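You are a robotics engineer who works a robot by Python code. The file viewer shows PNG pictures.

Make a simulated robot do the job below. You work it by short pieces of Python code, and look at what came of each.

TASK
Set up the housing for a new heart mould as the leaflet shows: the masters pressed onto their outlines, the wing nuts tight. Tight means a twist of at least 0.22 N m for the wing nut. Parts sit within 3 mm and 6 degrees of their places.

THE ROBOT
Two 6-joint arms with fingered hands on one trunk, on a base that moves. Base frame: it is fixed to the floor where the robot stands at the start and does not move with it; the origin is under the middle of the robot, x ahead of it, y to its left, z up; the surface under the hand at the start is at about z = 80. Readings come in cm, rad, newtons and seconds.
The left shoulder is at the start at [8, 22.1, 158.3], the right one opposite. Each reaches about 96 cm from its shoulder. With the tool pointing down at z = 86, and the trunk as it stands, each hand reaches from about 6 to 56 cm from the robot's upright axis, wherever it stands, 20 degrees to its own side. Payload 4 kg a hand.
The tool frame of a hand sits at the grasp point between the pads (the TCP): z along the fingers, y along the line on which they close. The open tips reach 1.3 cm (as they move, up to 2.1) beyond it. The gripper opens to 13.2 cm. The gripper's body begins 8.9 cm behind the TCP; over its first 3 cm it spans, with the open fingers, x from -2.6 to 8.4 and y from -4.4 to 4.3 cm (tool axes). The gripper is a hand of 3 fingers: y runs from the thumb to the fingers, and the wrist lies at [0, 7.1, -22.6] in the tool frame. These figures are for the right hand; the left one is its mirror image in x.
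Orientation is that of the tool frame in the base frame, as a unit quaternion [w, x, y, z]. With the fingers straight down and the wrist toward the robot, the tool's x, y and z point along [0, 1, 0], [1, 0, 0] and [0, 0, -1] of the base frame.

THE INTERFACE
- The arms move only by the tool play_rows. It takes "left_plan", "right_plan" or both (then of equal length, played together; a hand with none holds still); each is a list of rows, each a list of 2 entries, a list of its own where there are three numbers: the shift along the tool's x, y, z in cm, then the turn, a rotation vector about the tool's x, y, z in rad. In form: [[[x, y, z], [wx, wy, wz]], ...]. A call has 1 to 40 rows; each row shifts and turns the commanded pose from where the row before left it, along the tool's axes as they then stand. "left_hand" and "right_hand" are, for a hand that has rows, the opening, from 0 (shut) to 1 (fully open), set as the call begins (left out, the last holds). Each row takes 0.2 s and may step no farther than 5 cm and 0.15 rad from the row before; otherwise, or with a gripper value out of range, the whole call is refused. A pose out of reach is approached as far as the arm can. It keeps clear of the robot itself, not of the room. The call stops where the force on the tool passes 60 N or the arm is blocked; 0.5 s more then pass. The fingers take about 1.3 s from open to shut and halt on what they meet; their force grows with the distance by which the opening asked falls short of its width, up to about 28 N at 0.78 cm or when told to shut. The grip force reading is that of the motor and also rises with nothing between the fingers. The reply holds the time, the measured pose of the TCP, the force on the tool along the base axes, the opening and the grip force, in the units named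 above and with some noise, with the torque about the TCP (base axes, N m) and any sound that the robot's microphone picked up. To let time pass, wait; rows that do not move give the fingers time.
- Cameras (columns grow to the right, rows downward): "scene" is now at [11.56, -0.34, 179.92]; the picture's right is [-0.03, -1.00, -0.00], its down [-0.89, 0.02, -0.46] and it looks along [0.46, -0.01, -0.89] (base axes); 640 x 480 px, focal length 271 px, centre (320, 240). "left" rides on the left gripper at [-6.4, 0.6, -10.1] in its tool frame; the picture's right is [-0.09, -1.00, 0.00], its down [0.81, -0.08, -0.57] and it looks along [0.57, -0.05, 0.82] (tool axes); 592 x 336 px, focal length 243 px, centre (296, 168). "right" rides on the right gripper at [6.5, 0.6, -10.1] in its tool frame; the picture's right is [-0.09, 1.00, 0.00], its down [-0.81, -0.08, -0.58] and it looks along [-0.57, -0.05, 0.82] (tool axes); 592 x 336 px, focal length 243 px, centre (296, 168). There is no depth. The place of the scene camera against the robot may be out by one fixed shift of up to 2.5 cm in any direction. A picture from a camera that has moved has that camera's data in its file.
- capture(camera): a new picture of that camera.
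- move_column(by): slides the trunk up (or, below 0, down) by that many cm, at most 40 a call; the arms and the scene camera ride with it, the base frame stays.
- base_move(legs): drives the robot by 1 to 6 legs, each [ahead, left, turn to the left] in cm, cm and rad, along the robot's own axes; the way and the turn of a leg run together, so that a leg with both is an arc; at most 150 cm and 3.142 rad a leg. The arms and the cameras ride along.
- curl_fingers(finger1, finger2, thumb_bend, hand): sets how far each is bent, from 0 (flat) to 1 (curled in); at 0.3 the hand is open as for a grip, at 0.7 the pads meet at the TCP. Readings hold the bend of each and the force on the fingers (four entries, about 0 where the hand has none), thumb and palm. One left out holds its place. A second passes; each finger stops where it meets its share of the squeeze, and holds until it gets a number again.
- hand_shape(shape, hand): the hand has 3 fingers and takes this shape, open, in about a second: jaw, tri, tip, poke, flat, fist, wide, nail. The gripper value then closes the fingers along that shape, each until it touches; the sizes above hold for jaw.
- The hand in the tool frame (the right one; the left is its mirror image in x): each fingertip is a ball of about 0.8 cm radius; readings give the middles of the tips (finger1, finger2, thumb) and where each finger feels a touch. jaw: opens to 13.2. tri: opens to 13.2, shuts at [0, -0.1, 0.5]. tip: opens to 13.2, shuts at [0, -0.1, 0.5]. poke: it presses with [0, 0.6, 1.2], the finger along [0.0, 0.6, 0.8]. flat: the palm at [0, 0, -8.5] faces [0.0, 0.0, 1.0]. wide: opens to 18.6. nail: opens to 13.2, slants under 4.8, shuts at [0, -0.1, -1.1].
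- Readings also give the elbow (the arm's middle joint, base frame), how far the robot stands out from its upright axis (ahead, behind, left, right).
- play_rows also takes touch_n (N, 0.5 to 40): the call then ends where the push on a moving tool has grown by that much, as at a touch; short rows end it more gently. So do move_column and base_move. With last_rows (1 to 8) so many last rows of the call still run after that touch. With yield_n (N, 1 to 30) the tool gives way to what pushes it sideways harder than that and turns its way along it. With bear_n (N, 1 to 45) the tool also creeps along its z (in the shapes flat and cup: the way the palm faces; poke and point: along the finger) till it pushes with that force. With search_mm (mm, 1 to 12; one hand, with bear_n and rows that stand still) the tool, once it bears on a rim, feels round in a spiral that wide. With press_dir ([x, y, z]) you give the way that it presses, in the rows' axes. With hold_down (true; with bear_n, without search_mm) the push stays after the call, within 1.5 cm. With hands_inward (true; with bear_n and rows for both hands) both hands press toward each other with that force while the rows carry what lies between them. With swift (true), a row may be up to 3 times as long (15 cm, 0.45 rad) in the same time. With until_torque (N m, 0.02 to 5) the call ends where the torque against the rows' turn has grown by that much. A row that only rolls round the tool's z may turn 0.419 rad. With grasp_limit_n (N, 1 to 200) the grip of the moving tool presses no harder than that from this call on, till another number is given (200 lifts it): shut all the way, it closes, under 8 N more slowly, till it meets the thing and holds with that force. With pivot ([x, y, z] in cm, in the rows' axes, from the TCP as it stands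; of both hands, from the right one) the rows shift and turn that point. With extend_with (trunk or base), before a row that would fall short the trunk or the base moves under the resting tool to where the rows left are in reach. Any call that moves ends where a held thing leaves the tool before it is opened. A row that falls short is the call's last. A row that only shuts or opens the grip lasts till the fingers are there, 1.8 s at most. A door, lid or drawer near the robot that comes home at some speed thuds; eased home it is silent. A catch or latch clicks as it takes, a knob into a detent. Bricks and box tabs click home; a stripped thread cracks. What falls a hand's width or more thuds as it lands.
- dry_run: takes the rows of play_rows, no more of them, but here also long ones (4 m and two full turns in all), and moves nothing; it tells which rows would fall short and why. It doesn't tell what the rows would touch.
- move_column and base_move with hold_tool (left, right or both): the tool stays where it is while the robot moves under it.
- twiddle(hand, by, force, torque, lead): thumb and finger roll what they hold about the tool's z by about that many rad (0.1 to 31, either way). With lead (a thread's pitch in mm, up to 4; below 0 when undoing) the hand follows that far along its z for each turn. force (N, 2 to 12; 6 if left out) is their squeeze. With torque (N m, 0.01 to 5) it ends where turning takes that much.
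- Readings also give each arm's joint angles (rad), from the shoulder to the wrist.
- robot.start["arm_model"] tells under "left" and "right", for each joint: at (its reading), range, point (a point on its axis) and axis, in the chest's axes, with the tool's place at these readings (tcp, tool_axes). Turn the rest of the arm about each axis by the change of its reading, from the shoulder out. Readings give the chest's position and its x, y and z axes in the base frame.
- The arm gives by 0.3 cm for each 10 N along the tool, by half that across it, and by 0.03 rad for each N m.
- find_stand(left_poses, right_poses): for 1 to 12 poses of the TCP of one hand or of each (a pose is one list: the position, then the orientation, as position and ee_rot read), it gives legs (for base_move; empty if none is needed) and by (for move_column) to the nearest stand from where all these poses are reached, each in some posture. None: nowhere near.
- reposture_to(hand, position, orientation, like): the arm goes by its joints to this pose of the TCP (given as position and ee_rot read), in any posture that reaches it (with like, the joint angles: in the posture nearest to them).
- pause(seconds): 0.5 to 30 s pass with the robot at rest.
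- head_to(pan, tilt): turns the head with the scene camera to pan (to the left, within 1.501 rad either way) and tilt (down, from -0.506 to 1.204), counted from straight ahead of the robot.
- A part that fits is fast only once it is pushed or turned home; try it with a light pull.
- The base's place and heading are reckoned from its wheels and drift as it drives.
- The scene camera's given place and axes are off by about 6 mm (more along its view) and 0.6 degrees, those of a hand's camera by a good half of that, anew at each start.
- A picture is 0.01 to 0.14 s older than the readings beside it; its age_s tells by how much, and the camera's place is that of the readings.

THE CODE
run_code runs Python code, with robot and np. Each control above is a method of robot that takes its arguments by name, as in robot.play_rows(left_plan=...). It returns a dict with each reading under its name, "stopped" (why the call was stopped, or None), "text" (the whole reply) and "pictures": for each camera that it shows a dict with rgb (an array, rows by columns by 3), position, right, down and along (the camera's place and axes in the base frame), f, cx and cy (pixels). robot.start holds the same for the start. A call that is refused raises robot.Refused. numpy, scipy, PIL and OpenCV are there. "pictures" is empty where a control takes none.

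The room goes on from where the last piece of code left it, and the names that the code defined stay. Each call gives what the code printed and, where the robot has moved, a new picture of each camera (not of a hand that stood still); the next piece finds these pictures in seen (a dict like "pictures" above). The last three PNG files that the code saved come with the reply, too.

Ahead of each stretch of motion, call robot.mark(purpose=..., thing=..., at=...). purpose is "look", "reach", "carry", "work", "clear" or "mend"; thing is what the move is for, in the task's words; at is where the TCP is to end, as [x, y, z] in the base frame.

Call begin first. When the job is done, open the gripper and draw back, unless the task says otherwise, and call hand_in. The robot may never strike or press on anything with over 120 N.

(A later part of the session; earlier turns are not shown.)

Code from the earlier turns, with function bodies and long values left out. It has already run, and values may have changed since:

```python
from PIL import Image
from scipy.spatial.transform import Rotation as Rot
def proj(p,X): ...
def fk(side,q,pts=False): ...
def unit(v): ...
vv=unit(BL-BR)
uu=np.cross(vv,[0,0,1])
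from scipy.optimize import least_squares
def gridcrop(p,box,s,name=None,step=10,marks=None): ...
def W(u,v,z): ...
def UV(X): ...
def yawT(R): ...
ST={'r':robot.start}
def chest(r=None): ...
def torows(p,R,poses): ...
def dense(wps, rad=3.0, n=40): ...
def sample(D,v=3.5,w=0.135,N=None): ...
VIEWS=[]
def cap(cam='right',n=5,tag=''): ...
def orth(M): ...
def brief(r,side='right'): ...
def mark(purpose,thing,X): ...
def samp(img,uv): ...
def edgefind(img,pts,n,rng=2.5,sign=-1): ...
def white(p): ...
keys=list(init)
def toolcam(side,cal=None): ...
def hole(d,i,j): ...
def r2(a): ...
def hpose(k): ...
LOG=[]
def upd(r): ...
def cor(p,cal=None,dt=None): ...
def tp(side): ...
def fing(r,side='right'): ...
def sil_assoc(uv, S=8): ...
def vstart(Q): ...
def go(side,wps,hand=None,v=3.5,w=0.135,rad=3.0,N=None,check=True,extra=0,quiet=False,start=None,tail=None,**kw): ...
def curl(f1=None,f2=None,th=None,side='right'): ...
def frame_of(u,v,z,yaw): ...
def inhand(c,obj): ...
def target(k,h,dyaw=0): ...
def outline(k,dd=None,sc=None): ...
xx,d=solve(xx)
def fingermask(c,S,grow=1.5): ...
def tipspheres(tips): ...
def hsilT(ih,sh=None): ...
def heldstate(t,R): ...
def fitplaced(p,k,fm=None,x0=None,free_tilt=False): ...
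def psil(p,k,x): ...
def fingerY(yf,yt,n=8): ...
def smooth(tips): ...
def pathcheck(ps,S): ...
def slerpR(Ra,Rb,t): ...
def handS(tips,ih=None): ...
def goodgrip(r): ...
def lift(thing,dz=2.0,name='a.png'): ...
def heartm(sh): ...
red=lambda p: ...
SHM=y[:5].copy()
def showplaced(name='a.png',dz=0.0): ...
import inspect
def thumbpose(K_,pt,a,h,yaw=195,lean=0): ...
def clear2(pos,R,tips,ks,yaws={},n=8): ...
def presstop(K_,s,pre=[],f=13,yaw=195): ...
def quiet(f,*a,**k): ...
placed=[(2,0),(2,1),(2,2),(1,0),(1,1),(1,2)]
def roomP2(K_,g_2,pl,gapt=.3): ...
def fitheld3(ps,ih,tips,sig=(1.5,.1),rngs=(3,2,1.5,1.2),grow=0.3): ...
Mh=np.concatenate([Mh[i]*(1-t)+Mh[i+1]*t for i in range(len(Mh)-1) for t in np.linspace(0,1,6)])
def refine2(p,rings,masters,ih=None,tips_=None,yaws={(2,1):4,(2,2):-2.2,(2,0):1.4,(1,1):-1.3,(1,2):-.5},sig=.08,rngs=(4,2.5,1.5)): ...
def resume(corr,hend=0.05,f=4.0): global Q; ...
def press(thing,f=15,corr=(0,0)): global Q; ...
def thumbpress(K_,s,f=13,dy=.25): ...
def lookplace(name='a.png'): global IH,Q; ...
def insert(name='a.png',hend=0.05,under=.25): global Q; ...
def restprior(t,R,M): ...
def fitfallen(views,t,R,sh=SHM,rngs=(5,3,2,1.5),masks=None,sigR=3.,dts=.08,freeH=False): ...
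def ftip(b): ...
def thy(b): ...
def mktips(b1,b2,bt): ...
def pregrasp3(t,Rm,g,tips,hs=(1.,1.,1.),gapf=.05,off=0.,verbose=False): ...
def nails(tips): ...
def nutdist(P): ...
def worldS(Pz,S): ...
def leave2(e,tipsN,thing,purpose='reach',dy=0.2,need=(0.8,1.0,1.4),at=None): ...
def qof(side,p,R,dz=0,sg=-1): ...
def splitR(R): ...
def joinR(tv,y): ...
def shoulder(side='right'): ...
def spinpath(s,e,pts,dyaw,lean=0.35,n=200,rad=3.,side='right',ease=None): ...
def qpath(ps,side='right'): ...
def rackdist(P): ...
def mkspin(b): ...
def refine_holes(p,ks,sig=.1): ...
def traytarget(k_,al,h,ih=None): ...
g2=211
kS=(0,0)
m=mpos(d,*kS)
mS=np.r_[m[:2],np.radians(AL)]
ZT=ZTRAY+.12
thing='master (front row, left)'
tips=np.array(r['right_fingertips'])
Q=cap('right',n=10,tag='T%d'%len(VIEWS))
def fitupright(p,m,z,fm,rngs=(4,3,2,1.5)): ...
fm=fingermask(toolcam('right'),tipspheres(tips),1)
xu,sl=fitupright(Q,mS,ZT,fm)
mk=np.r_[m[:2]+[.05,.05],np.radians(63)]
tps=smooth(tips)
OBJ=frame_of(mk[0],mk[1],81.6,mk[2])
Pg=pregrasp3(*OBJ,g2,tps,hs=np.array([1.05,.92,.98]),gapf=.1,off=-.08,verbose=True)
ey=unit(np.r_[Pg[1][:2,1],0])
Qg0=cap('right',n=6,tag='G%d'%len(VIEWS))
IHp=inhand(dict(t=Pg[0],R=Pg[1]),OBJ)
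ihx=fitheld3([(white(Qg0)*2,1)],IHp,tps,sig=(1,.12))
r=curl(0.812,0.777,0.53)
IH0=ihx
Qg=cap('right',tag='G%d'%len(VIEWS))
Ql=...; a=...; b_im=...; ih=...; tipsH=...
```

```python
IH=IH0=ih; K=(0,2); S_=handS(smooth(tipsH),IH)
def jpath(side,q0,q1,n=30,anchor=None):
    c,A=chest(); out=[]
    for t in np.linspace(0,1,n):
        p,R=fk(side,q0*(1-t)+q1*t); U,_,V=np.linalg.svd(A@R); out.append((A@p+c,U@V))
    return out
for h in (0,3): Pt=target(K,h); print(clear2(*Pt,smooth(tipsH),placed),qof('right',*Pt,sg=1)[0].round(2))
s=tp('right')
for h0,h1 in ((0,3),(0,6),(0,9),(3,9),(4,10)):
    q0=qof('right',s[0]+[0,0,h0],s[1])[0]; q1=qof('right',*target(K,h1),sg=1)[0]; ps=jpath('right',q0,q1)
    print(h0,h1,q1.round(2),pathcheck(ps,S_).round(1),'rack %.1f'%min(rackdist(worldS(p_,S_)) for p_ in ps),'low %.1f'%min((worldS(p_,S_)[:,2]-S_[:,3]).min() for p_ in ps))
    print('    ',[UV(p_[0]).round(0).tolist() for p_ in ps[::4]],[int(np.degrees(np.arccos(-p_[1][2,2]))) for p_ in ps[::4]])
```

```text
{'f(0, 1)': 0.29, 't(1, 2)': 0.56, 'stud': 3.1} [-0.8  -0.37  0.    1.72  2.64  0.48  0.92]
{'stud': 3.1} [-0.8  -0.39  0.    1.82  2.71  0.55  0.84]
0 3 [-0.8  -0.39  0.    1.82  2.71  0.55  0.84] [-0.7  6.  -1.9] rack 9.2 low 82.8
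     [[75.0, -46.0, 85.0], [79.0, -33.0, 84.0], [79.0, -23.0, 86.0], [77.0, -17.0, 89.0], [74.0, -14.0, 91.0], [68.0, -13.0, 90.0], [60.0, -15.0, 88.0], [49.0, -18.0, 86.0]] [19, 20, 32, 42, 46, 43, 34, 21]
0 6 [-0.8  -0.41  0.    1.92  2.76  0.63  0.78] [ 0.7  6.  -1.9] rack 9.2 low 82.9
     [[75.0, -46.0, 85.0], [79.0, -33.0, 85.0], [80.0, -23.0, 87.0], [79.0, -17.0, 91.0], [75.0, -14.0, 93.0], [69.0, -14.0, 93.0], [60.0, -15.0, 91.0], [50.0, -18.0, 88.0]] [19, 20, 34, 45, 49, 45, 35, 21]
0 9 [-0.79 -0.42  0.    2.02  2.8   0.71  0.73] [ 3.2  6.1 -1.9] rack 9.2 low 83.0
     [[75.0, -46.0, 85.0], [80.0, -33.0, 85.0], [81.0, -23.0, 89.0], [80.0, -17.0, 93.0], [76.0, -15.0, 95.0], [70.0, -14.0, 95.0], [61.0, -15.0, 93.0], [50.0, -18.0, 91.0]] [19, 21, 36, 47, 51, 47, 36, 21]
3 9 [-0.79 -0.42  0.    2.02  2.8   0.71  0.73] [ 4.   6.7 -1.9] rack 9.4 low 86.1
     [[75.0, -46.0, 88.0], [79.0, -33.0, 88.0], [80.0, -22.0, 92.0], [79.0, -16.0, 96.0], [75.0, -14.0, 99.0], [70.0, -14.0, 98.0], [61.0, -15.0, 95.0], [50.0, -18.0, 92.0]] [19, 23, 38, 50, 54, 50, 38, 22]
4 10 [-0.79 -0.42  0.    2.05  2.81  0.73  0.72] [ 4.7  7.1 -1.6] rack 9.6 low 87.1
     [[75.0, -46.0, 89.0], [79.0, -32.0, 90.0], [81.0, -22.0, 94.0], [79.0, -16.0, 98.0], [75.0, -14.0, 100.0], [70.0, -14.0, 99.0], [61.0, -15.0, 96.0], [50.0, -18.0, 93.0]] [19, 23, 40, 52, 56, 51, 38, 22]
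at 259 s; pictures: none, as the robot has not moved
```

```python
def wristpath(side,s,e,q0,q1,pts,wq,n=120,rad=3.):
    # TCP on the given line; the wrist joints follow wq(t); the arm joints are solved for
    c,A=chest(); D=np.array([p for p,_ in dense([(p,np.eye(3)) for p in [s[0]]+pts+[e[0]]],rad)]); L=np.r_[0,np.cumsum(np.linalg.norm(np.diff(D,axis=0),axis=1)+1e-9)]; L/=L[-1]
    out=[]; qs=[]; q=np.array(q0,float)
    for t in np.linspace(0,1,n):
        p=np.array([np.interp(t,L,D[:,k]) for k in range(3)]); q=q.copy(); q[4:]=wq(t)
        def f(y): qq=q.copy(); qq[[0,1,3]]=y; return A@fk(side,qq)[0]+c-p
        o=least_squares(f,q[[0,1,3]]); q[[0,1,3]]=o.x; R=orth(A@fk(side,q)[1]); out.append((p,R)); qs.append(q)
    # take out the model's small end errors
    E0=Rot.from_matrix(s[1]@out[0][1].T).as_rotvec(); E1=Rot.from_matrix(e[1]@out[-1][1].T).as_rotvec()
    out=[(p,Rot.from_rotvec(E0*(1-t)+E1*t).as_matrix()@R) for (p,R),t in zip(out,np.linspace(0,1,n))]
    return out,np.array(qs),np.degrees([np.linalg.norm(E0),np.linalg.norm(E1)])
from scipy.interpolate import PchipInterpolator as PCH
e=target(K,3.0); q0=qof('right',*s)[0]; q1=qof('right',*e,sg=1)[0]; print(q0.round(2),ST['r']['right_joint angles'],q1.round(2))
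pts=[W(72,-44.5,88.5),W(62,-35,91),W(53.5,-24,90.5),W(e[0]@uu+.6,e[0]@vv-.6,87.5)]
wq=PCH([0,.35,.55,.8,1],[q0[4:],[1.2,-.6,1.55],[1.7,0,1.45],[2.45,.5,1.0],q1[4:]])
D,qs,err=wristpath('right',s,e,q0,q1,pts,wq); ps=[s]+sample(D,2.2,.1)
print(err,len(ps),pathcheck(ps,S_).round(1),'rack %.1f'%min(rackdist(worldS(p_,S_)) for p_ in ps)); print([int(np.degrees(np.arccos(-p_[1][2,2]))) for p_ in ps]); print(qs[::12].round(2))
print(robot.dry_run(right_plan=torows(*s,ps[1:]))['text'])
```

```text
[ 0.42  0.51  0.    0.74  0.82 -1.72  1.38] [0.417, 0.482, 0.0, 0.805, 0.82, -1.738, 1.395] [-0.8  -0.39  0.    1.82  2.71  0.55  0.84]
[ 0.11250721 59.35364878] 26 [0.1 3.1 7.4] rack 5.1
[19, 21, 26, 30, 33, 36, 37, 38, 38, 37, 35, 32, 28, 23, 19, 15, 11, 7, 6, 6, 8, 10, 12, 15, 17, 18]
[[ 0.42  0.51  0.    0.75  0.82 -1.72  1.38]
 [ 0.41  1.02  0.   -0.28  0.87 -1.39  1.47]
 [ 0.36  1.19  0.   -0.68  0.98 -1.06  1.52]
 [ 0.25  1.31  0.   -0.96  1.13 -0.75  1.55]
 [ 0.07  1.4   0.   -1.16  1.3  -0.43  1.54]
 [-0.17  1.43  0.   -1.25  1.57 -0.12  1.48]
 [-0.4   1.42  0.   -1.23  1.87  0.14  1.38]
 [-0.59  1.38  0.   -1.12  2.21  0.38  1.17]
 [-0.69  1.33  0.   -1.    2.46  0.5   0.99]
 [-0.76  1.28  0.   -0.91  2.62  0.54  0.9 ]]
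right hand would fall short: row 16, 17, 18, 19, 20 (row 16: joint 6 at its end (1 is at the shoulder); short by 0.6 cm and 0.017 rad; another posture of the arm reaches the last pose; with extend_with the robot looks for a place from which the rows are in reach)
right fingertips at the last pose, as now bent (base frame): [[51.1, -7.3, 85.8], [48.9, -6.0, 85.7], [52.5, -3.6, 85.6]]
at 259 s; pictures: scene
```

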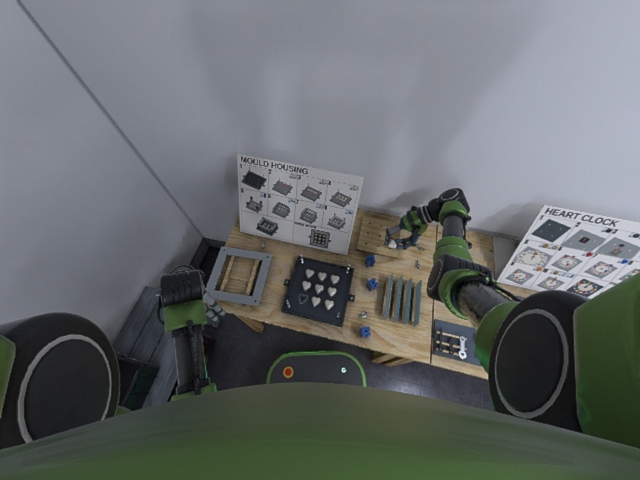

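```python
src=inspect.getsource(wristpath).replace("o=least_squares(f,q[[0,1,3]])","o=least_squares(f,q[[0,1,3]],bounds=([-1.8,-1.1,.1],[1.8,2.1,2.55]))"); exec(src)
D,qs,err=wristpath('right',s,e,q0,q1,pts,wq); ps=[s]+sample(D,2.2,.1)
print(err,len(ps),pathcheck(ps,S_).round(1),'rack %.1f'%min(rackdist(worldS(p_,S_)) for p_ in ps)); print([int(np.degrees(np.arccos(-p_[1][2,2]))) for p_ in ps]); print(qs[::12].round(2))
print(robot.dry_run(right_plan=torows(*s,ps[1:]))['text'])
```

```text
[ 0.1125072  39.36300359] 26 [0.6 3.2 7.7] rack 4.6
[19, 21, 26, 30, 30, 28, 25, 24, 22, 21, 20, 20, 19, 20, 20, 20, 20, 19, 17, 15, 15, 15, 16, 17, 18, 18]
[[ 0.42  0.51  0.    0.75  0.82 -1.72  1.38]
 [ 0.39  0.81  0.    0.1   0.87 -1.39  1.47]
 [ 0.31  0.74  0.    0.1   0.98 -1.06  1.52]
 [ 0.19  0.67  0.    0.1   1.13 -0.75  1.55]
 [ 0.02  0.61  0.    0.1   1.3  -0.43  1.54]
 [-0.18  0.58  0.    0.1   1.57 -0.12  1.48]
 [-0.38  0.58  0.    0.1   1.87  0.14  1.38]
 [-0.56  0.62  0.    0.1   2.21  0.38  1.17]
 [-0.66  0.65  0.    0.1   2.46  0.5   0.99]
 [-0.75  0.65  0.    0.1   2.62  0.54  0.9 ]]
right hand would fall short: row 16, 17, 18, 19, 21 (row 16: joint 6 at its end (1 is at the shoulder); short by 0.6 cm and 0.017 rad; another posture of the arm reaches the last pose; with extend_with the robot looks for a place from which the rows are in reach)
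right fingertips at the last pose, as now bent (base frame): [[51.1, -7.3, 85.8], [48.9, -6.0, 85.6], [52.5, -3.6, 85.6]]
at 259 s; pictures: scene
```

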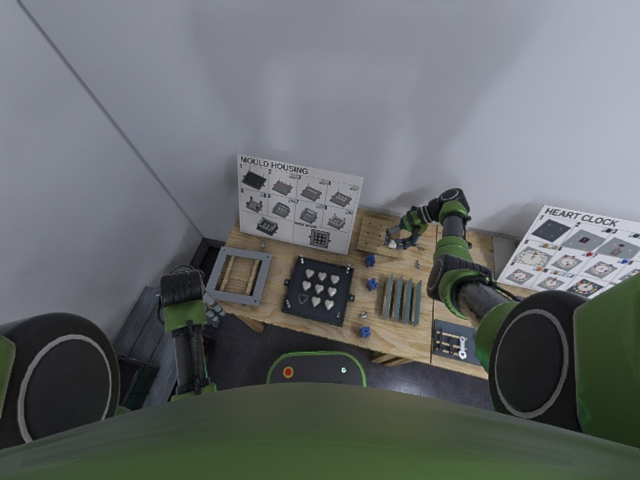

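```python
def line(pts,rad=3.):
    D=np.array([p for p,_ in dense([(p,np.eye(3)) for p in pts],rad)]); L=np.r_[0,np.cumsum(np.linalg.norm(np.diff(D,axis=0),axis=1)+1e-9)]; L/=L[-1]
    return lambda t: np.array([np.interp(t,L,D[:,k]) for k in range(3)])
def wristback(side,s,e,q1,pts,wq,t0,n=120):
    c,A=chest(); ln=line([s[0]]+pts+[e[0]]); q=np.array(q1,float); out=[]; qs=[]
    for t in np.linspace(1,t0,n):
        p=ln(t); q=q.copy(); q[4:]=wq(t)
        def f(y): qq=q.copy(); qq[[0,1,3]]=y; return A@fk(side,qq)[0]+c-p
        q[[0,1,3]]=least_squares(f,q[[0,1,3]]).x; out.append((p,orth(A@fk(side,q)[1]))); qs.append(q)
    out=out[::-1]; head=[(ln(t),slerpR(s[1],out[0][1],t/t0)) for t in np.linspace(0,t0,40)[:-1]]
    return head+out,np.array(qs[::-1]),np.degrees(np.linalg.norm(Rot.from_matrix(e[1]@out[-1][1].T).as_rotvec()))
pts=[W(72,-44.5,88.5),W(62,-35,91.5),W(54,-24,91),W(e[0]@uu+.6,e[0]@vv-.6,87.5)]
wq=PCH([.35,.55,.8,1],[[1.3,-.55,1.45],[1.75,0,1.4],[2.45,.48,1.0],q1[4:]])
D,qs,err=wristback('right',s,e,q1,pts,wq,.35); ps=[s]+sample(D,2.0,.08)
print(err,len(ps),pathcheck(ps,S_).round(1),'rack %.1f'%min(rackdist(worldS(p_,S_)) for p_ in ps)); print([int(np.degrees(np.arccos(-p_[1][2,2]))) for p_ in ps],[int(yawT(p_[1])%360) for p_ in ps]); print(qs[::12].round(2))
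print(robot.dry_run(right_plan=torows(*s,ps[1:]))['text'])
```

```text
0.016380652531040808 31 [2.  4.  8.5] rack 3.7
[19, 18, 16, 15, 15, 15, 16, 18, 20, 22, 24, 26, 29, 31, 34, 36, 37, 38, 38, 37, 36, 35, 32, 30, 27, 25, 23, 21, 20, 19, 18] [273, 272, 269, 266, 263, 260, 257, 254, 251, 248, 245, 242, 239, 237, 234, 231, 226, 221, 217, 212, 208, 206, 204, 204, 205, 206, 208, 210, 211, 212, 212]
[[ 0.16 -0.47  0.    1.88  1.3  -0.55  1.45]
 [ 0.03 -0.52  0.    1.9   1.44 -0.35  1.44]
 [-0.12 -0.55  0.    1.91  1.58 -0.17  1.43]
 [-0.27 -0.56  0.    1.92  1.74 -0.01  1.4 ]
 [-0.41 -0.56  0.    1.93  1.93  0.15  1.34]
 [-0.54 -0.53  0.    1.95  2.13  0.3   1.21]
 [-0.62 -0.5   0.    1.96  2.32  0.42  1.08]
 [-0.68 -0.48  0.    1.95  2.47  0.49  0.99]
 [-0.73 -0.46  0.    1.93  2.57  0.52  0.93]
 [-0.78 -0.43  0.    1.9   2.66  0.54  0.88]]
every row is in reach
right fingertips at the last pose, as now bent (base frame): [[51.1, -7.3, 85.8], [48.9, -6.1, 85.7], [52.5, -3.6, 85.6]]
at 259 s; pictures: scene
```

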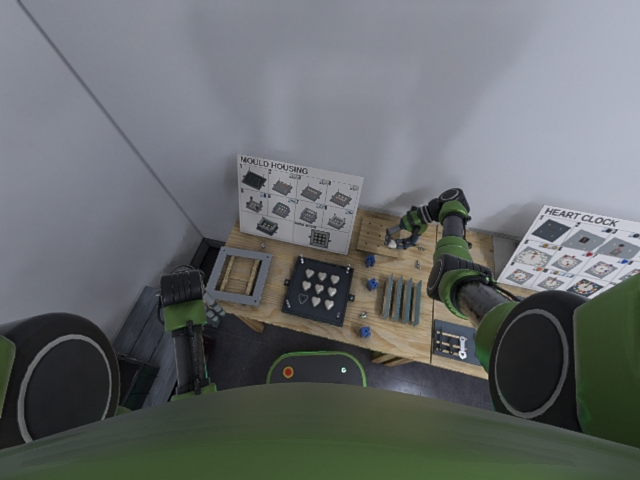

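```python
rows=torows(*s,ps[1:]); zs=[p_[0][2] for p_ in ps[1:]]; i1=max(i for i,z_ in enumerate(zs) if z_>90.3)+1; print(i1,np.round(zs,1))
mark('carry',thing,target(K,0)[0])
r=upd(robot.play_rows(right_plan=rows[:i1])); brief(r); fing(r); print(r['right_joint angles'],UV(ps[i1][0]))
if not r['stopped'] and r['right_joint angles'][5]>.1 and np.linalg.norm(tp('right')[0]-ps[i1][0])<.8:
    r=upd(robot.play_rows(right_plan=torows(*tp('right'),ps[i1+1:]))); brief(r); fing(r); print(r['right_joint angles'])
    lookplace(); Pv=Q
```

```text
24 [85.1 85.9 86.7 87.4 88.1 88.6 88.9 89.2 89.4 89.6 89.9 90.1 90.3 90.6
 90.8 91.2 91.4 91.4 91.3 91.3 91.2 91.1 90.9 90.4 89.7 88.9 88.1 86.9
 85.6 85.1]
t265.1 right uvz [ 52.95 -23.61  90.52] yaw 205.6 tilt [16.56 20.09] F [0.2 0.4 0.4] w 2.33 gf 7.3 stop: None
   > right_touch: [[0.68, -1.35, -0.2], [-0.92, -0.66, 0.18], [-0.05, -3.54, 0.39]]
   tips [[1.19, -0.8, -0.9], [-1.2, -0.21, -0.28], [-0.03, -4.21, 0.43]] ff [3.2, 4.3, 0.0, 0.0, 7.0, 0.0] T [-0.02, -0.02, 0.01]
[-0.665, -0.499, 0.0, 1.97, 2.382, 0.464, 1.042] [ 53.0052732  -23.49339679  90.42228303]
t266.8 right uvz [ 46.59 -19.16  84.95] yaw 212.9 tilt [ 2.53 18.23] F [-0.7 -0.3  0.7] w 2.29 gf 6.8 stop: None
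   > right_touch: [[0.72, -1.33, -0.24], [-0.92, -0.61, 0.2], [-0.1, -3.54, 0.52]]
   tips [[1.22, -0.97, -0.9], [-1.2, -0.21, -0.28], [-0.03, -4.21, 0.43]] ff [3.0, 4.3, 0.1, 0.0, 6.9, 0.0] T [0.0, 0.0, -0.03]
[-0.805, -0.4, 0.0, 1.827, 2.686, 0.55, 0.867]
held: shift [ 0.08 -0.13  0.08] rot [ 0.9  2.  -1.2] rms 0.23 n [56] peg in tool [ 0.16 -2.14  0.76] g 213.3
held: shift [ 0.07 -0.13  0.09] rot [ 1.1  2.3 -0.5] rms 0.24 n [57, 57] peg in tool [ 0.16 -2.13  0.76] g 212.7
plate fit: n [44, 52, 60] rms 0.22 dt [-0.12 -0.05 -0.05]
('off', array([-0.  , -0.22]), 'h 2.93', 'yaw -0.4', 'tilt', array([ 2.1, -1.1]))
at 267 s; pictures: scene, right, a.png
```

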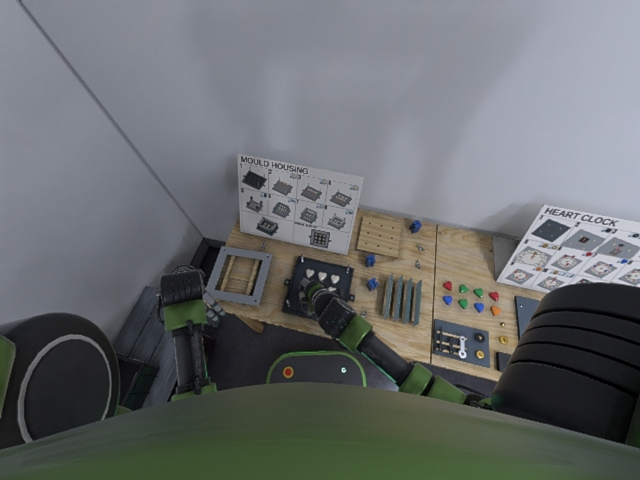

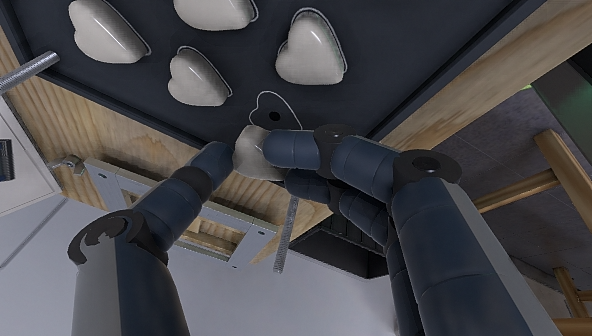

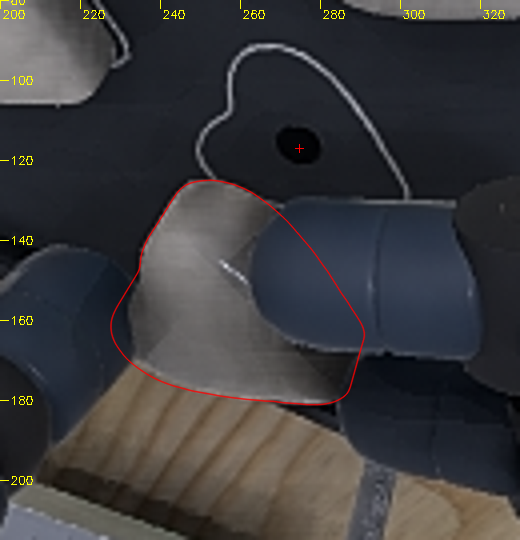

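```python
tH=smooth(ST['r']['right_fingertips']); Pt=target(K,0.05); print(clear2(*Pt,tH,placed),((tH-IH[0])@IH[1]).round(2),qof('right',*Pt,sg=1)[0].round(2))
fm=fingermask(toolcam('right'),fingerY(tH[:2,1],tH[2,1],12),2)
for j in [(0,1),(1,2),(2,2)]: fitplaced(Pv,j,fm=fm)
r=insert(hend=.1)
```

```text
{'f(0, 1)': 0.44, 't(1, 2)': 0.78, 'stud': 3.0} [[-0.49 -1.93  1.09]
 [-2.43 -0.23  0.81]
 [ 1.58  1.11  0.87]] [-0.83 -0.37  0.    1.71  2.54  0.49  0.99]
placed (0, 1) off [-0.01  0.04 -0.05] yaw 0.2 tilt [ 0. -0.] rms 0.30 n 97
placed (1, 2) off [ 0.02  0.07 -0.04] yaw -1.3 tilt [ 0. -0.] rms 0.14 n 77
placed (2, 2) off [ 0.04  0.07 -0.02] yaw -2.4 tilt [0.1 0. ] rms 0.21 n 77
t269.1 right uvz [ 46.66 -19.01  82.9 ] yaw 213.9 tilt [ 4.06 17.34] F [-0.8  0.4  0.9] w 2.29 gf 7.9 stop: stopped in row 9 (right hand): the force on the tool changed by as much as was asked; the commanded pose now lies on the row's line, as far along as the tool got
   > right_touch: [[0.61, -1.44, -0.23], [-0.81, -0.73, 0.16], [-0.01, -3.6, 0.5]]
   > stopped in row 9 (right hand): the force on the tool changed by as much as was asked; the commanded pose now lies on the row's line, as far along as the tool got
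   tips [[1.22, -0.97, -0.9], [-1.24, -0.29, -0.29], [0.03, -4.32, 0.4]] ff [3.6, 5.0, 0.1, 0.1, 7.5, 0.0] T [0.03, 0.0, 0.0]
plate fit: n [17, 55, 67] rms 0.25 dt [-0.22 -0.12 -0.1 ]
('off', array([-0.05, -0.09]), 'h 0.85', 'yaw 0.1', 'tilt', array([ 0.3, -0.1]))
at 269 s; pictures: scene, right, a.png
```

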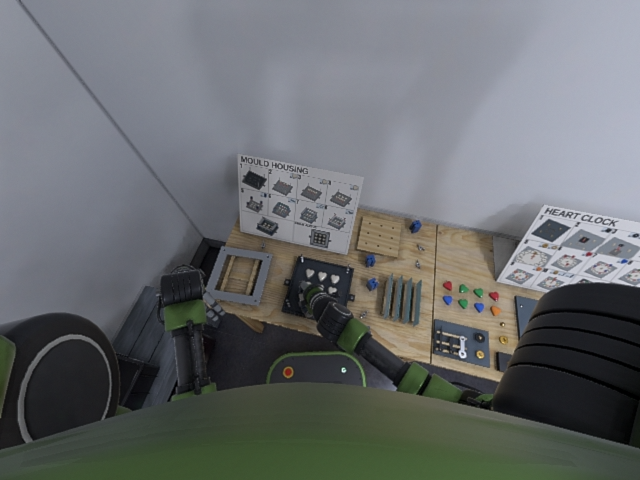

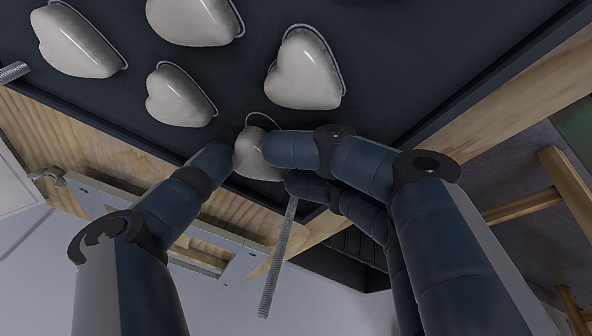

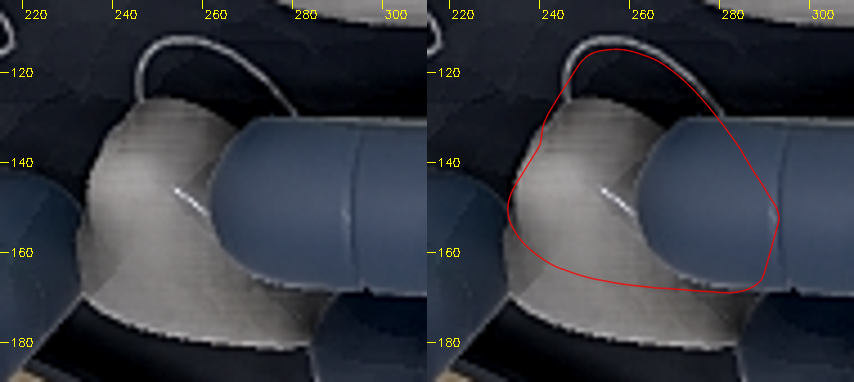

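```python
tHr=np.array(ST['r']['right_fingertips'])
IH1=fitheld3([(red(Q),1)],IH,tHr,sig=(1.5,.07)); IH2=fitheld3([(red(Q),1)],IH,tHr,sig=(5,.15))
for nm,rg,ms in (('ring',[K],[]),('masters',[K],[(0,1),(1,2)]),('all',[K],placed)):
    refine2(Q,rg,ms,IH,sig=.15); t,R=vstart(Q)
    print(nm,[(UV(t+R@(i_[0]-i_[1][:,2]*.85))-UV(hole(d,*K))).round(2).tolist() for i_ in (IH,IH1,IH2,IH0)])
gridcrop(Q,(140,20,360,200),5,'a.png',step=20,marks=[proj(cor(Q),outline(K)),hsilT(IH1)]+[psil(Q,j,[0,0,0,0]) for j in [(0,1),(1,2)]]+[proj(cor(Q),outline(j)) for j in [(0,1),(1,2)]])
```

```text
held: shift [-0.06 -0.01  0.01] rot [-2.2  2.2  4.1] rms 0.21 n [61] peg in tool [ 0.13 -2.07  0.74] g 208.4
held: shift [-0.07 -0.03  0.02] rot [-2.6  2.4  4.5] rms 0.19 n [60] peg in tool [ 0.14 -2.06  0.72] g 207.9
plate fit: n [16] rms 0.09 dt [-0.23 -0.09 -0.12]
ring [[-0.06, -0.07, -0.01], [-0.15, -0.11, -0.0], [-0.16, -0.14, 0.02], [-0.1, 0.05, -0.1]]
plate fit: n [17, 58, 66] rms 0.25 dt [-0.22 -0.12 -0.1 ]
masters [[-0.06, -0.09, 0.01], [-0.15, -0.14, 0.01], [-0.16, -0.16, 0.03], [-0.09, 0.03, -0.09]]
plate fit: n [17, 58, 67] rms 0.25 dt [-0.22 -0.12 -0.1 ]
all [[-0.06, -0.09, 0.01], [-0.15, -0.14, 0.01], [-0.16, -0.16, 0.03], [-0.09, 0.03, -0.09]]
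at 269 s; pictures: a.png
```

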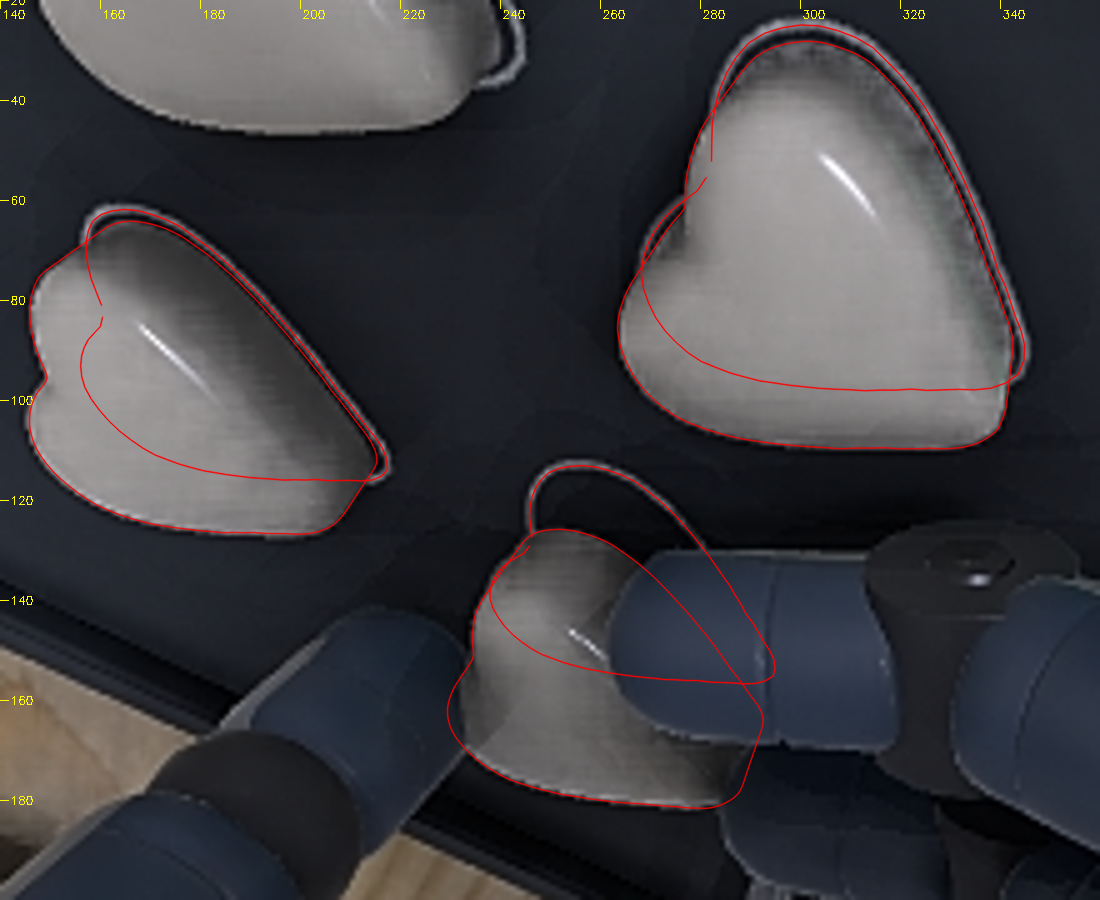

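```python
for q_,im in ((Qg0,white(Qg0)*2),(Ql,white(Ql)*2),(Pv,red(Pv)),(Q,red(Q))):
    print(q_['tag']); fitheld3([(im,1)],IH1,tHr,sig=(4,.12)); fitheld3([(im,1)],IH,tHr,sig=(4,.12))
def br(q_): B_=dict(q_); B_['rgb']=np.clip((q_['rgb']/255.)**.7*330-40,0,255).astype(np.uint8); return B_
ims=[np.vstack([gridcrop(br(q_),(222,115,300,192),5.5,step=20),gridcrop(br(q_),(222,115,300,192),5.5,step=20,marks=[hsilT(IH1)])]) for q_ in (Ql,Pv,Q)]
Image.fromarray(np.hstack(ims)).save('a.png')
```

```text
G106
held: shift [ 0.17  0.14 -0.16] rot [ 4.  -3.9 -4.3] rms 0.21 n [58] peg in tool [ 0.13 -2.24  0.96] g 213.0
held: shift [ 0.09  0.13 -0.16] rot [ 2.  -1.7 -0.2] rms 0.21 n [57] peg in tool [ 0.14 -2.24  0.96] g 213.0
L108
held: shift [-0.01  0.05 -0.05] rot [ 2.8 -2.8 -3.2] rms 0.19 n [51] peg in tool [ 0.09 -2.07  0.8 ] g 211.9
held: shift [-0.04  0.05 -0.03] rot [-1.2  1.5  4.2] rms 0.17 n [50] peg in tool [ 0.1  -2.12  0.8 ] g 208.4
P109
held: shift [ 0.01 -0.08  0.03] rot [ 1.1 -1.1 -1.2] rms 0.21 n [55] peg in tool [ 0.19 -2.06  0.69] g 209.7
held: shift [-0.05 -0.07  0.03] rot [-1.   1.1  2.9] rms 0.21 n [58] peg in tool [ 0.19 -2.06  0.7 ] g 209.7
P110
held: shift [-0.01 -0.03  0.02] rot [-0.4  0.2  0.4] rms 0.19 n [59] peg in tool [ 0.14 -2.06  0.72] g 208.0
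held: shift [-0.07 -0.03  0.02] rot [-2.5  2.4  4.3] rms 0.20 n [59] peg in tool [ 0.14 -2.06  0.73] g 208.1
at 269 s; pictures: a.png
```

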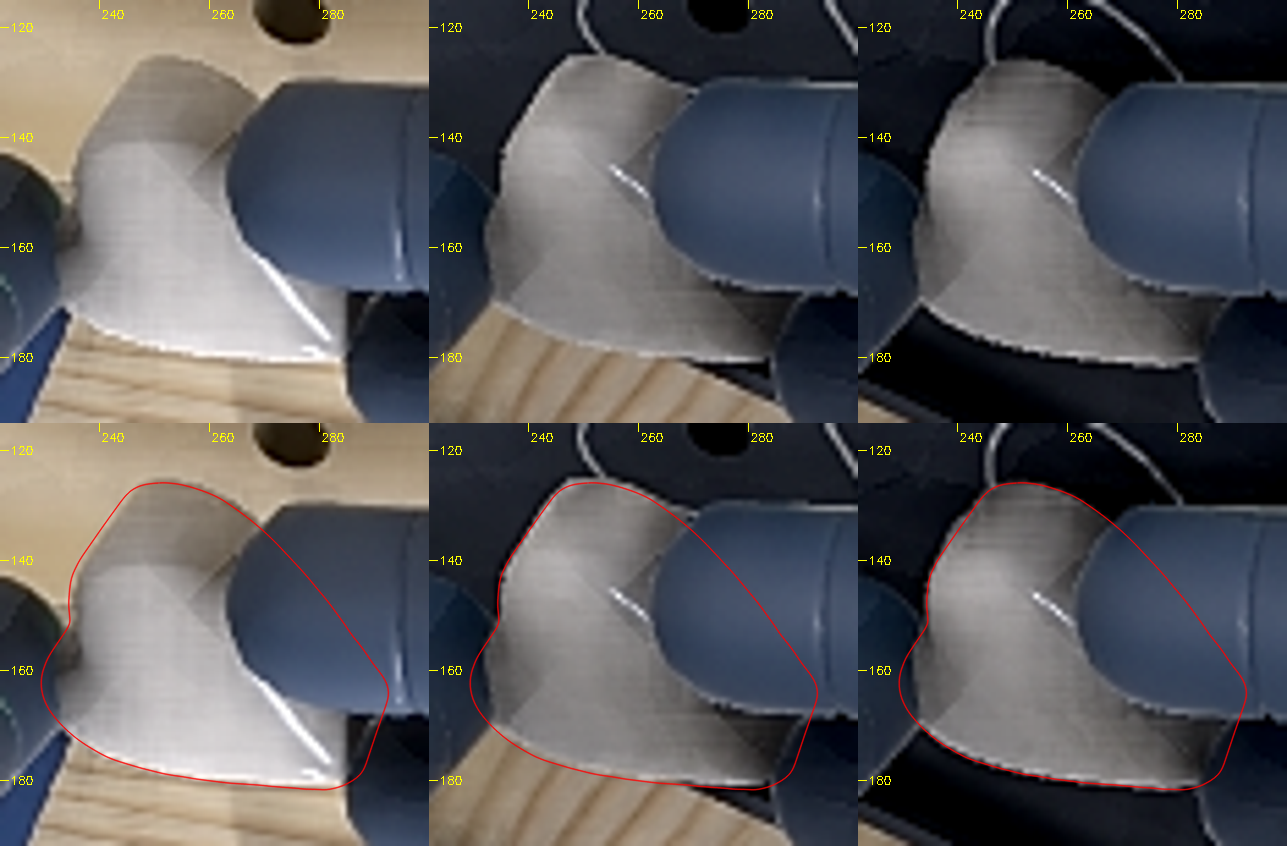

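```python
IH=(IH[0]*.3+IH1[0]*.7,slerpR(IH[1],IH1[1],.7)); s=vstart(Q); print(heldstate(*s))
T1=target(K,0.95); print(UV(T1[0]-s[0]).round(2))
r=go('right',[T1],v=.15,w=.035,start=s,tail=([0,0,-.8],.14),touch_n=4.0); fing(r)
Q=cap('right',n=8,tag='P%d'%len(VIEWS)); refine2(Q,[K],[(0,1),(1,2)],IH,sig=.15); print(heldstate(*vstart(Q))); showplaced()
```

```text
('off', array([-0.1, -0.1]), 'h 0.86', 'yaw 3.0', 'tilt', array([1.7, 1.5]))
[0.03 0.19 0.  ]
t271.1 right uvz [ 46.52 -18.93  82.78] yaw 210.9 tilt [ 6.66 18.43] F [-0.6 -1.3  1.9] w 2.29 gf 7.4 stop: stopped in row 7 (right hand): the force on the tool changed by as much as was asked; the commanded pose now lies on the row's line, as far along as the tool got
   > right_touch: [[0.69, -1.41, -0.2], [-0.86, -0.66, 0.1], [-0.18, -3.55, 0.5]]
   > stopped in row 7 (right hand): the force on the tool changed by as much as was asked; the commanded pose now lies on the row's line, as far along as the tool got
   tips [[1.19, -0.92, -0.94], [-1.19, -0.15, -0.27], [0.03, -4.32, 0.4]] ff [4.3, 4.1, 0.0, 0.1, 6.9, 0.0] T [0.01, 0.0, 0.0]
plate fit: n [13, 63, 66] rms 0.27 dt [-0.06 -0.01 -0.11]
('off', array([ 0.02, -0.04]), 'h 0.83', 'yaw 0.1', 'tilt', array([-0.,  0.]))
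at 271 s; pictures: scene, right, a.png
```

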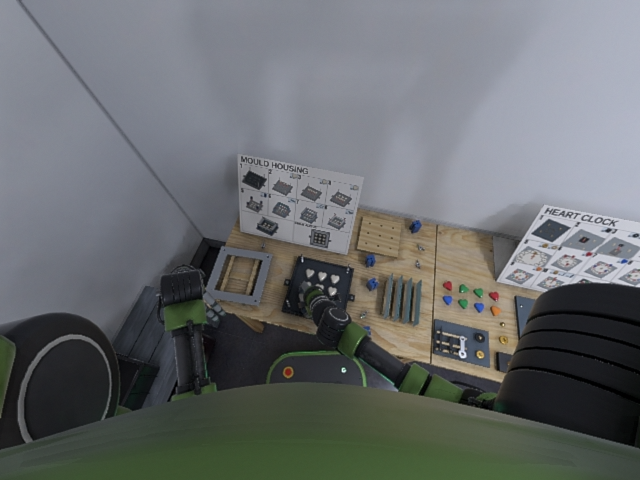

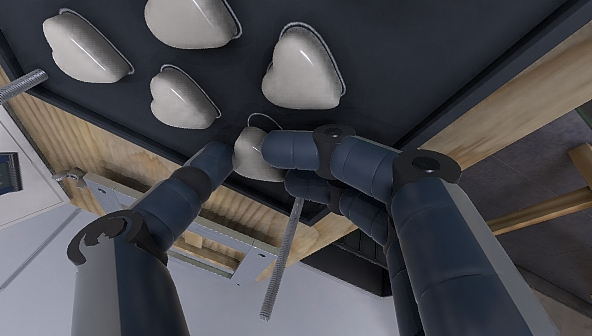

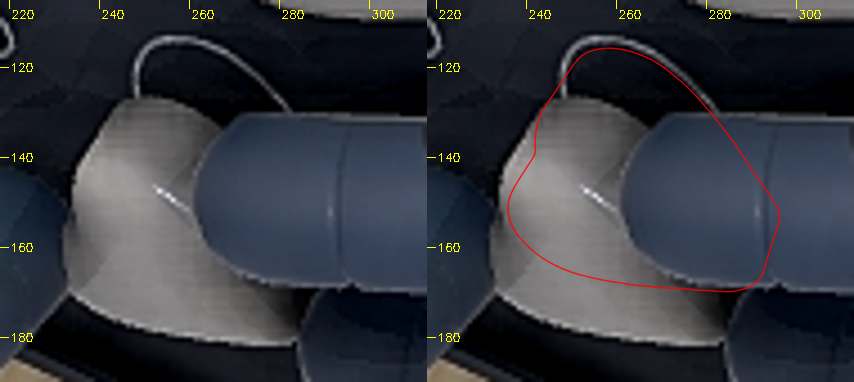

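```python
tHr=np.array(ST['r']['right_fingertips']); t,R=vstart(Q)
Cs=np.array([[a for a in L_['right_touch']] for L_ in LOG[-6:] if 'right_touch' in L_ and all(p_ is not None for p_ in L_['right_touch'])]); print(Cs[-3:].round(2).tolist()); C_=Cs[-3:].mean(0)
for ax in ((0,0),(3,0),(-3,0),(0,3),(0,-3),(-3,3),(3,-3),(3,3),(-3,-3),(-5,5)):
    i0=(IH[0],ihx[1]@Rot.from_rotvec(np.radians([ax[0],ax[1],0])).as_matrix())
    i_,txt=quiet(fitheld3,[(red(Q),1)],i0,tHr,sig=(.05,.3),rngs=(4,3,2,1.5,1.2)); L_=(C_-i_[0])@i_[1]
    print(ax,txt[txt.find('rms'):].strip(),'tip off',(UV(t+R@(i_[0]-i_[1][:,2]*.85))-UV(hole(d,*K))).round(2),'tilt',np.degrees(UV(R@i_[1][:,2])[:2]).round(1),[round(float(np.linalg.norm(Mh-p_,axis=1).min()),2) for p_ in L_],L_[:,2].round(2))
```

```text
[[[0.72, -1.33, -0.24], [-0.92, -0.61, 0.2], [-0.1, -3.54, 0.52]], [[0.61, -1.44, -0.23], [-0.81, -0.73, 0.16], [-0.01, -3.6, 0.5]], [[0.69, -1.41, -0.2], [-0.86, -0.66, 0.1], [-0.18, -3.55, 0.5]]]
(0, 0) rms 0.34 n [57] peg in tool [ 0.16 -2.26  0.76] g 219.5 tip off [0.25 0.03 0.01] tilt [-5.3  0.4] [0.1, 0.37, 0.36] [0.62 0.53 0.57]
(3, 0) rms 0.29 n [50] peg in tool [ 0.03 -2.37  0.95] g 220.9 tip off [ 0.29  0.29 -0.11] tilt [-5.1 -2.6] [0.25, 0.51, 0.46] [0.81 0.66 0.66]
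(-3, 0) rms 0.33 n [61] peg in tool [ 0.31 -2.13  0.52] g 215.9 tip off [ 0.19 -0.28  0.17] tilt [-5.4  3.4] [0.12, 0.22, 0.16] [0.42 0.38 0.45]
(0, 3) rms 0.27 n [53] peg in tool [ 0.11 -2.21  0.79] g 214.6 tip off [ 0.14  0.05 -0.02] tilt [-2.3  0.5] [0.13, 0.28, 0.31] [0.62 0.46 0.65]
(0, -3) rms 0.33 n [51] peg in tool [ 0.21 -2.32  0.71] g 223.8 tip off [0.37 0.   0.07] tilt [-8.2  0.2] [0.08, 0.47, 0.37] [0.61 0.58 0.47]
(-3, 3) rms 0.23 n [61] peg in tool [ 0.24 -2.08  0.59] g 211.0 tip off [ 0.09 -0.23  0.11] tilt [-2.4  3.5] [0.09, 0.14, 0.17] [0.45 0.34 0.57]
(3, -3) rms 0.32 n [48] peg in tool [ 0.08 -2.4   0.89] g 224.3 tip off [ 0.38  0.25 -0.05] tilt [-8.1 -2.8] [0.2, 0.56, 0.49] [0.8  0.72 0.56]
(3, 3) rms 0.32 n [58] peg in tool [-0.02 -2.34  1.02] g 218.1 tip off [ 0.2   0.34 -0.17] tilt [-2.1 -2.5] [0.3, 0.48, 0.4] [0.84 0.62 0.77]
(-3, -3) rms 0.34 n [45] peg in tool [ 0.35 -1.97  0.51] g 201.0 tip off [ 0.13 -0.39  0.14] tilt [-8.4  3.2] [0.26, 0.24, 0.08] [0.47 0.5  0.43]
(-5, 5) rms 0.21 n [55] peg in tool [ 0.31 -1.98  0.45] g 207.0 tip off [-0.01 -0.41  0.19] tilt [-0.5  5.6] [0.22, 0.18, 0.05] [0.33 0.21 0.56]
at 271 s; pictures: none, as the robot has not moved
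```

```python
r=upd(robot.pause(seconds=1.0)); print(UV(np.array(r['right_contact_force'])),r.get('right_mean force'),r['right_wrist_torque'],r['right_touch'])
# residual pattern of the shape model on seated masters seen from a like direction
ims=[]
for v,j in ((Q,(1,2)),(Q,(0,1)),(Pv,(0,1)),(Pv,(1,2))):
    x,sl=fitplaced(v,j); x2,_=fitplaced(v,j,free_tilt=True)
    hp=hpose(j); t_,R_=frame_of(hp[0],hp[1],d['plate'][2],hp[2]); print('   view dir in heart frame',(R_.T@unit(cor(v)['position']-t_)).round(2))
print('held view dir',(IH[1].T@unit(toolcam('right')['position']-IH[0])).round(2))
```

```text
[ 0.16841645 -0.14709147  1.2       ] [0.27, -0.06, 1.26] [0.0, 0.02, 0.01] [[0.71, -1.45, -0.19], [-0.9, -0.81, 0.16], [-0.12, -3.55, 0.38]]
placed (1, 2) off [ 0.02  0.05 -0.02] yaw -1.5 tilt [0. 0.] rms 0.20 n 72
placed (1, 2) off [ 0.02  0.06 -0.02] yaw -1.4 tilt [0.1 0.3] rms 0.21 n 72
   view dir in heart frame [-0.32 -0.69  0.65]
placed (0, 1) off [-0.    0.05 -0.04] yaw 0.3 tilt [ 0.  -0.1] rms 0.28 n 98
placed (0, 1) off [ 0.    0.04 -0.04] yaw 0.3 tilt [-0.1 -0.6] rms 0.31 n 96
   view dir in heart frame [ 0.01 -0.49  0.87]
placed (0, 1) off [-0.01  0.04 -0.05] yaw 0.2 tilt [ 0. -0.] rms 0.30 n 97
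placed (0, 1) off [-0.    0.04 -0.04] yaw 0.0 tilt [-0.3 -0.5] rms 0.34 n 97
   view dir in heart frame [ 0.08 -0.42  0.9 ]
placed (1, 2) off [ 0.02  0.07 -0.04] yaw -1.3 tilt [ 0. -0.] rms 0.14 n 77
placed (1, 2) off [ 0.02  0.06 -0.03] yaw -1.2 tilt [ 0.2 -0.1] rms 0.14 n 79
   view dir in heart frame [-0.24 -0.64  0.73]
held view dir [ 0.01 -0.76  0.65]
at 272 s; pictures: scene
```

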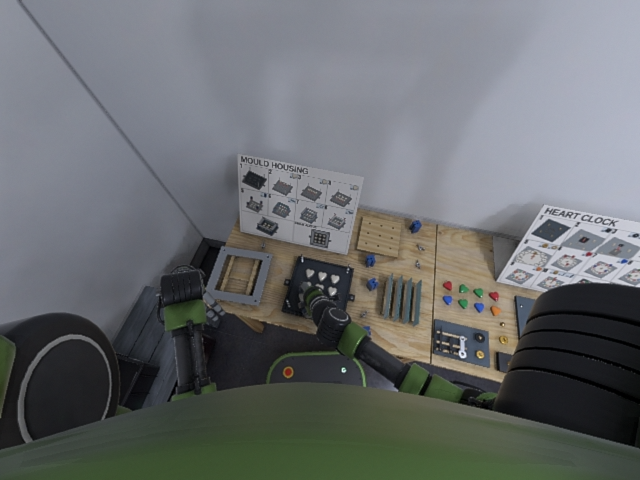

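```python
i0=(IH[0],ihx[1]@Rot.from_rotvec(np.radians([-2.2,4.6,0])).as_matrix()); IHn=fitheld3([(red(Q),1)],i0,tHr,sig=(.05,.3),rngs=(4,3,2,1.5,1.2))
IH=IHn; s=vstart(Q); print(heldstate(*s),(UV(s[0]+s[1]@(IH[0]-IH[1][:,2]*.85))-UV(hole(d,*K))).round(2))
T1=target(K,1.12); T1=(T1[0]+W(0,.02,0),T1[1]); print(UV(T1[0]-s[0]).round(2))
r=go('right',[(s[0]+[0,0,.15],s[1]),T1],v=.15,w=.035,rad=0,start=s,tail=([0,0,-.95],.14),touch_n=4.0); fing(r)
Q=cap('right',n=8,tag='P%d'%len(VIEWS)); refine2(Q,[K],[(0,1),(1,2)],IH,sig=.15); print(heldstate(*vstart(Q))); showplaced()
```

```text
held: shift [ 0.01 -0.06  0.06] rot [-0.  0. -2.] rms 0.20 n [62] peg in tool [ 0.18 -2.09  0.67] g 209.6
('off', array([ 0.03, -0.09]), 'h 0.89', 'yaw -0.5', 'tilt', array([-0.8,  2.8])) [ 0.04 -0.13  0.04]
[-0.01  0.09  0.2 ]
t274.6 right uvz [ 46.53 -18.88  82.09] yaw 210.8 tilt [ 5.74 20.73] F [2.6 1.4 0.7] w 2.28 gf 7.6 stop: None
   > right_touch: [[0.68, -1.47, -0.17], [-0.91, -0.82, 0.08], [-0.04, -3.62, 0.56]]
   tips [[1.18, -0.95, -0.87], [-1.19, -0.15, -0.27], [-0.03, -4.14, 0.41]] ff [3.9, 2.7, 0.0, 0.0, 7.7, 0.0] T [0.01, -0.03, -0.05]
plate fit: n [11, 54, 66] rms 0.28 dt [-0.14 -0.03 -0.12]
('off', array([-0.05, -0.03]), 'h 0.21', 'yaw 0.0', 'tilt', array([-0. ,  0.4]))
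at 275 s; pictures: scene, right, a.png
```

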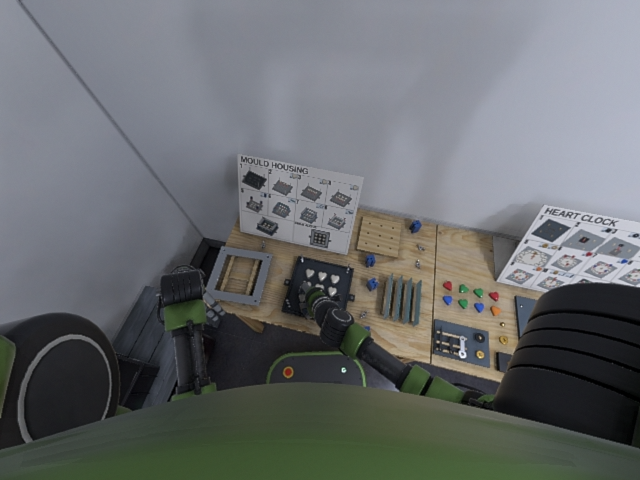

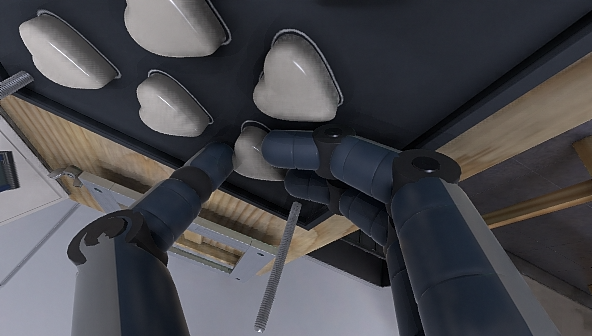

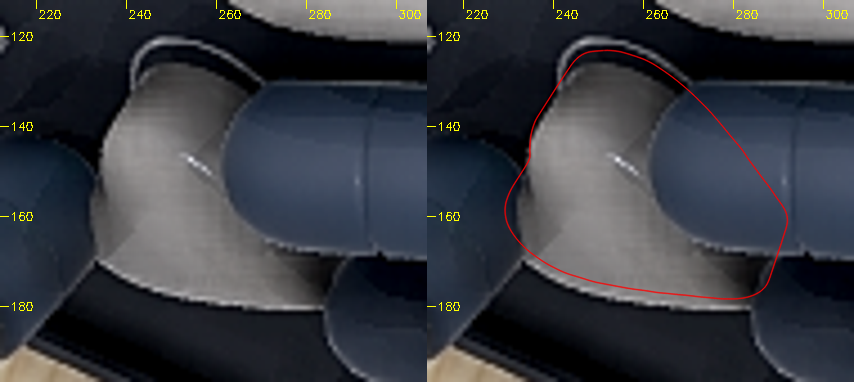

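```python
tHr=np.array(ST['r']['right_fingertips']); fm=fingermask(toolcam('right'),tipspheres(tHr),1)
x,sl=fitplaced(Q,K,fm=fm,x0=[0,0,.2,0,0,0]); x2,sl2=fitplaced(Q,K,fm=fm,x0=[0,0,.2,0,0,0],free_tilt=True)
t,R=vstart(Q); hp=hpose(K); i0=inhand(dict(t=t,R=R),frame_of(hp[0],hp[1],d['plate'][2]+.2,hp[2]))
for sg in ((.3,.1),(2,.1)):
    i_=fitheld3([(red(Q),1)],i0,tHr,sig=sg)
a=gridcrop(br(Q),(222,112,300,192),7,step=20); b_im=gridcrop(br(Q),(222,112,300,192),7,step=20,marks=[sl]); Image.fromarray(np.hstack([a,b_im])).save('a.png')
```

```text
placed (0, 2) off [-0.05  0.02  0.15] yaw -0.2 tilt [ 0. -0.] rms 0.16 n 29
placed (0, 2) off [-0.07  0.01  0.15] yaw 0.8 tilt [0.9 0.5] rms 0.15 n 33
held: shift [-0.07 -0.01 -0.03] rot [-0.  -0.   1.7] rms 0.19 n [51] peg in tool [ 0.17 -2.07  0.72] g 208.0
held: shift [-0.07 -0.04 -0.01] rot [-0.3 -0.2  1.6] rms 0.20 n [55] peg in tool [ 0.19 -2.06  0.69] g 208.0
at 275 s; pictures: a.png
```

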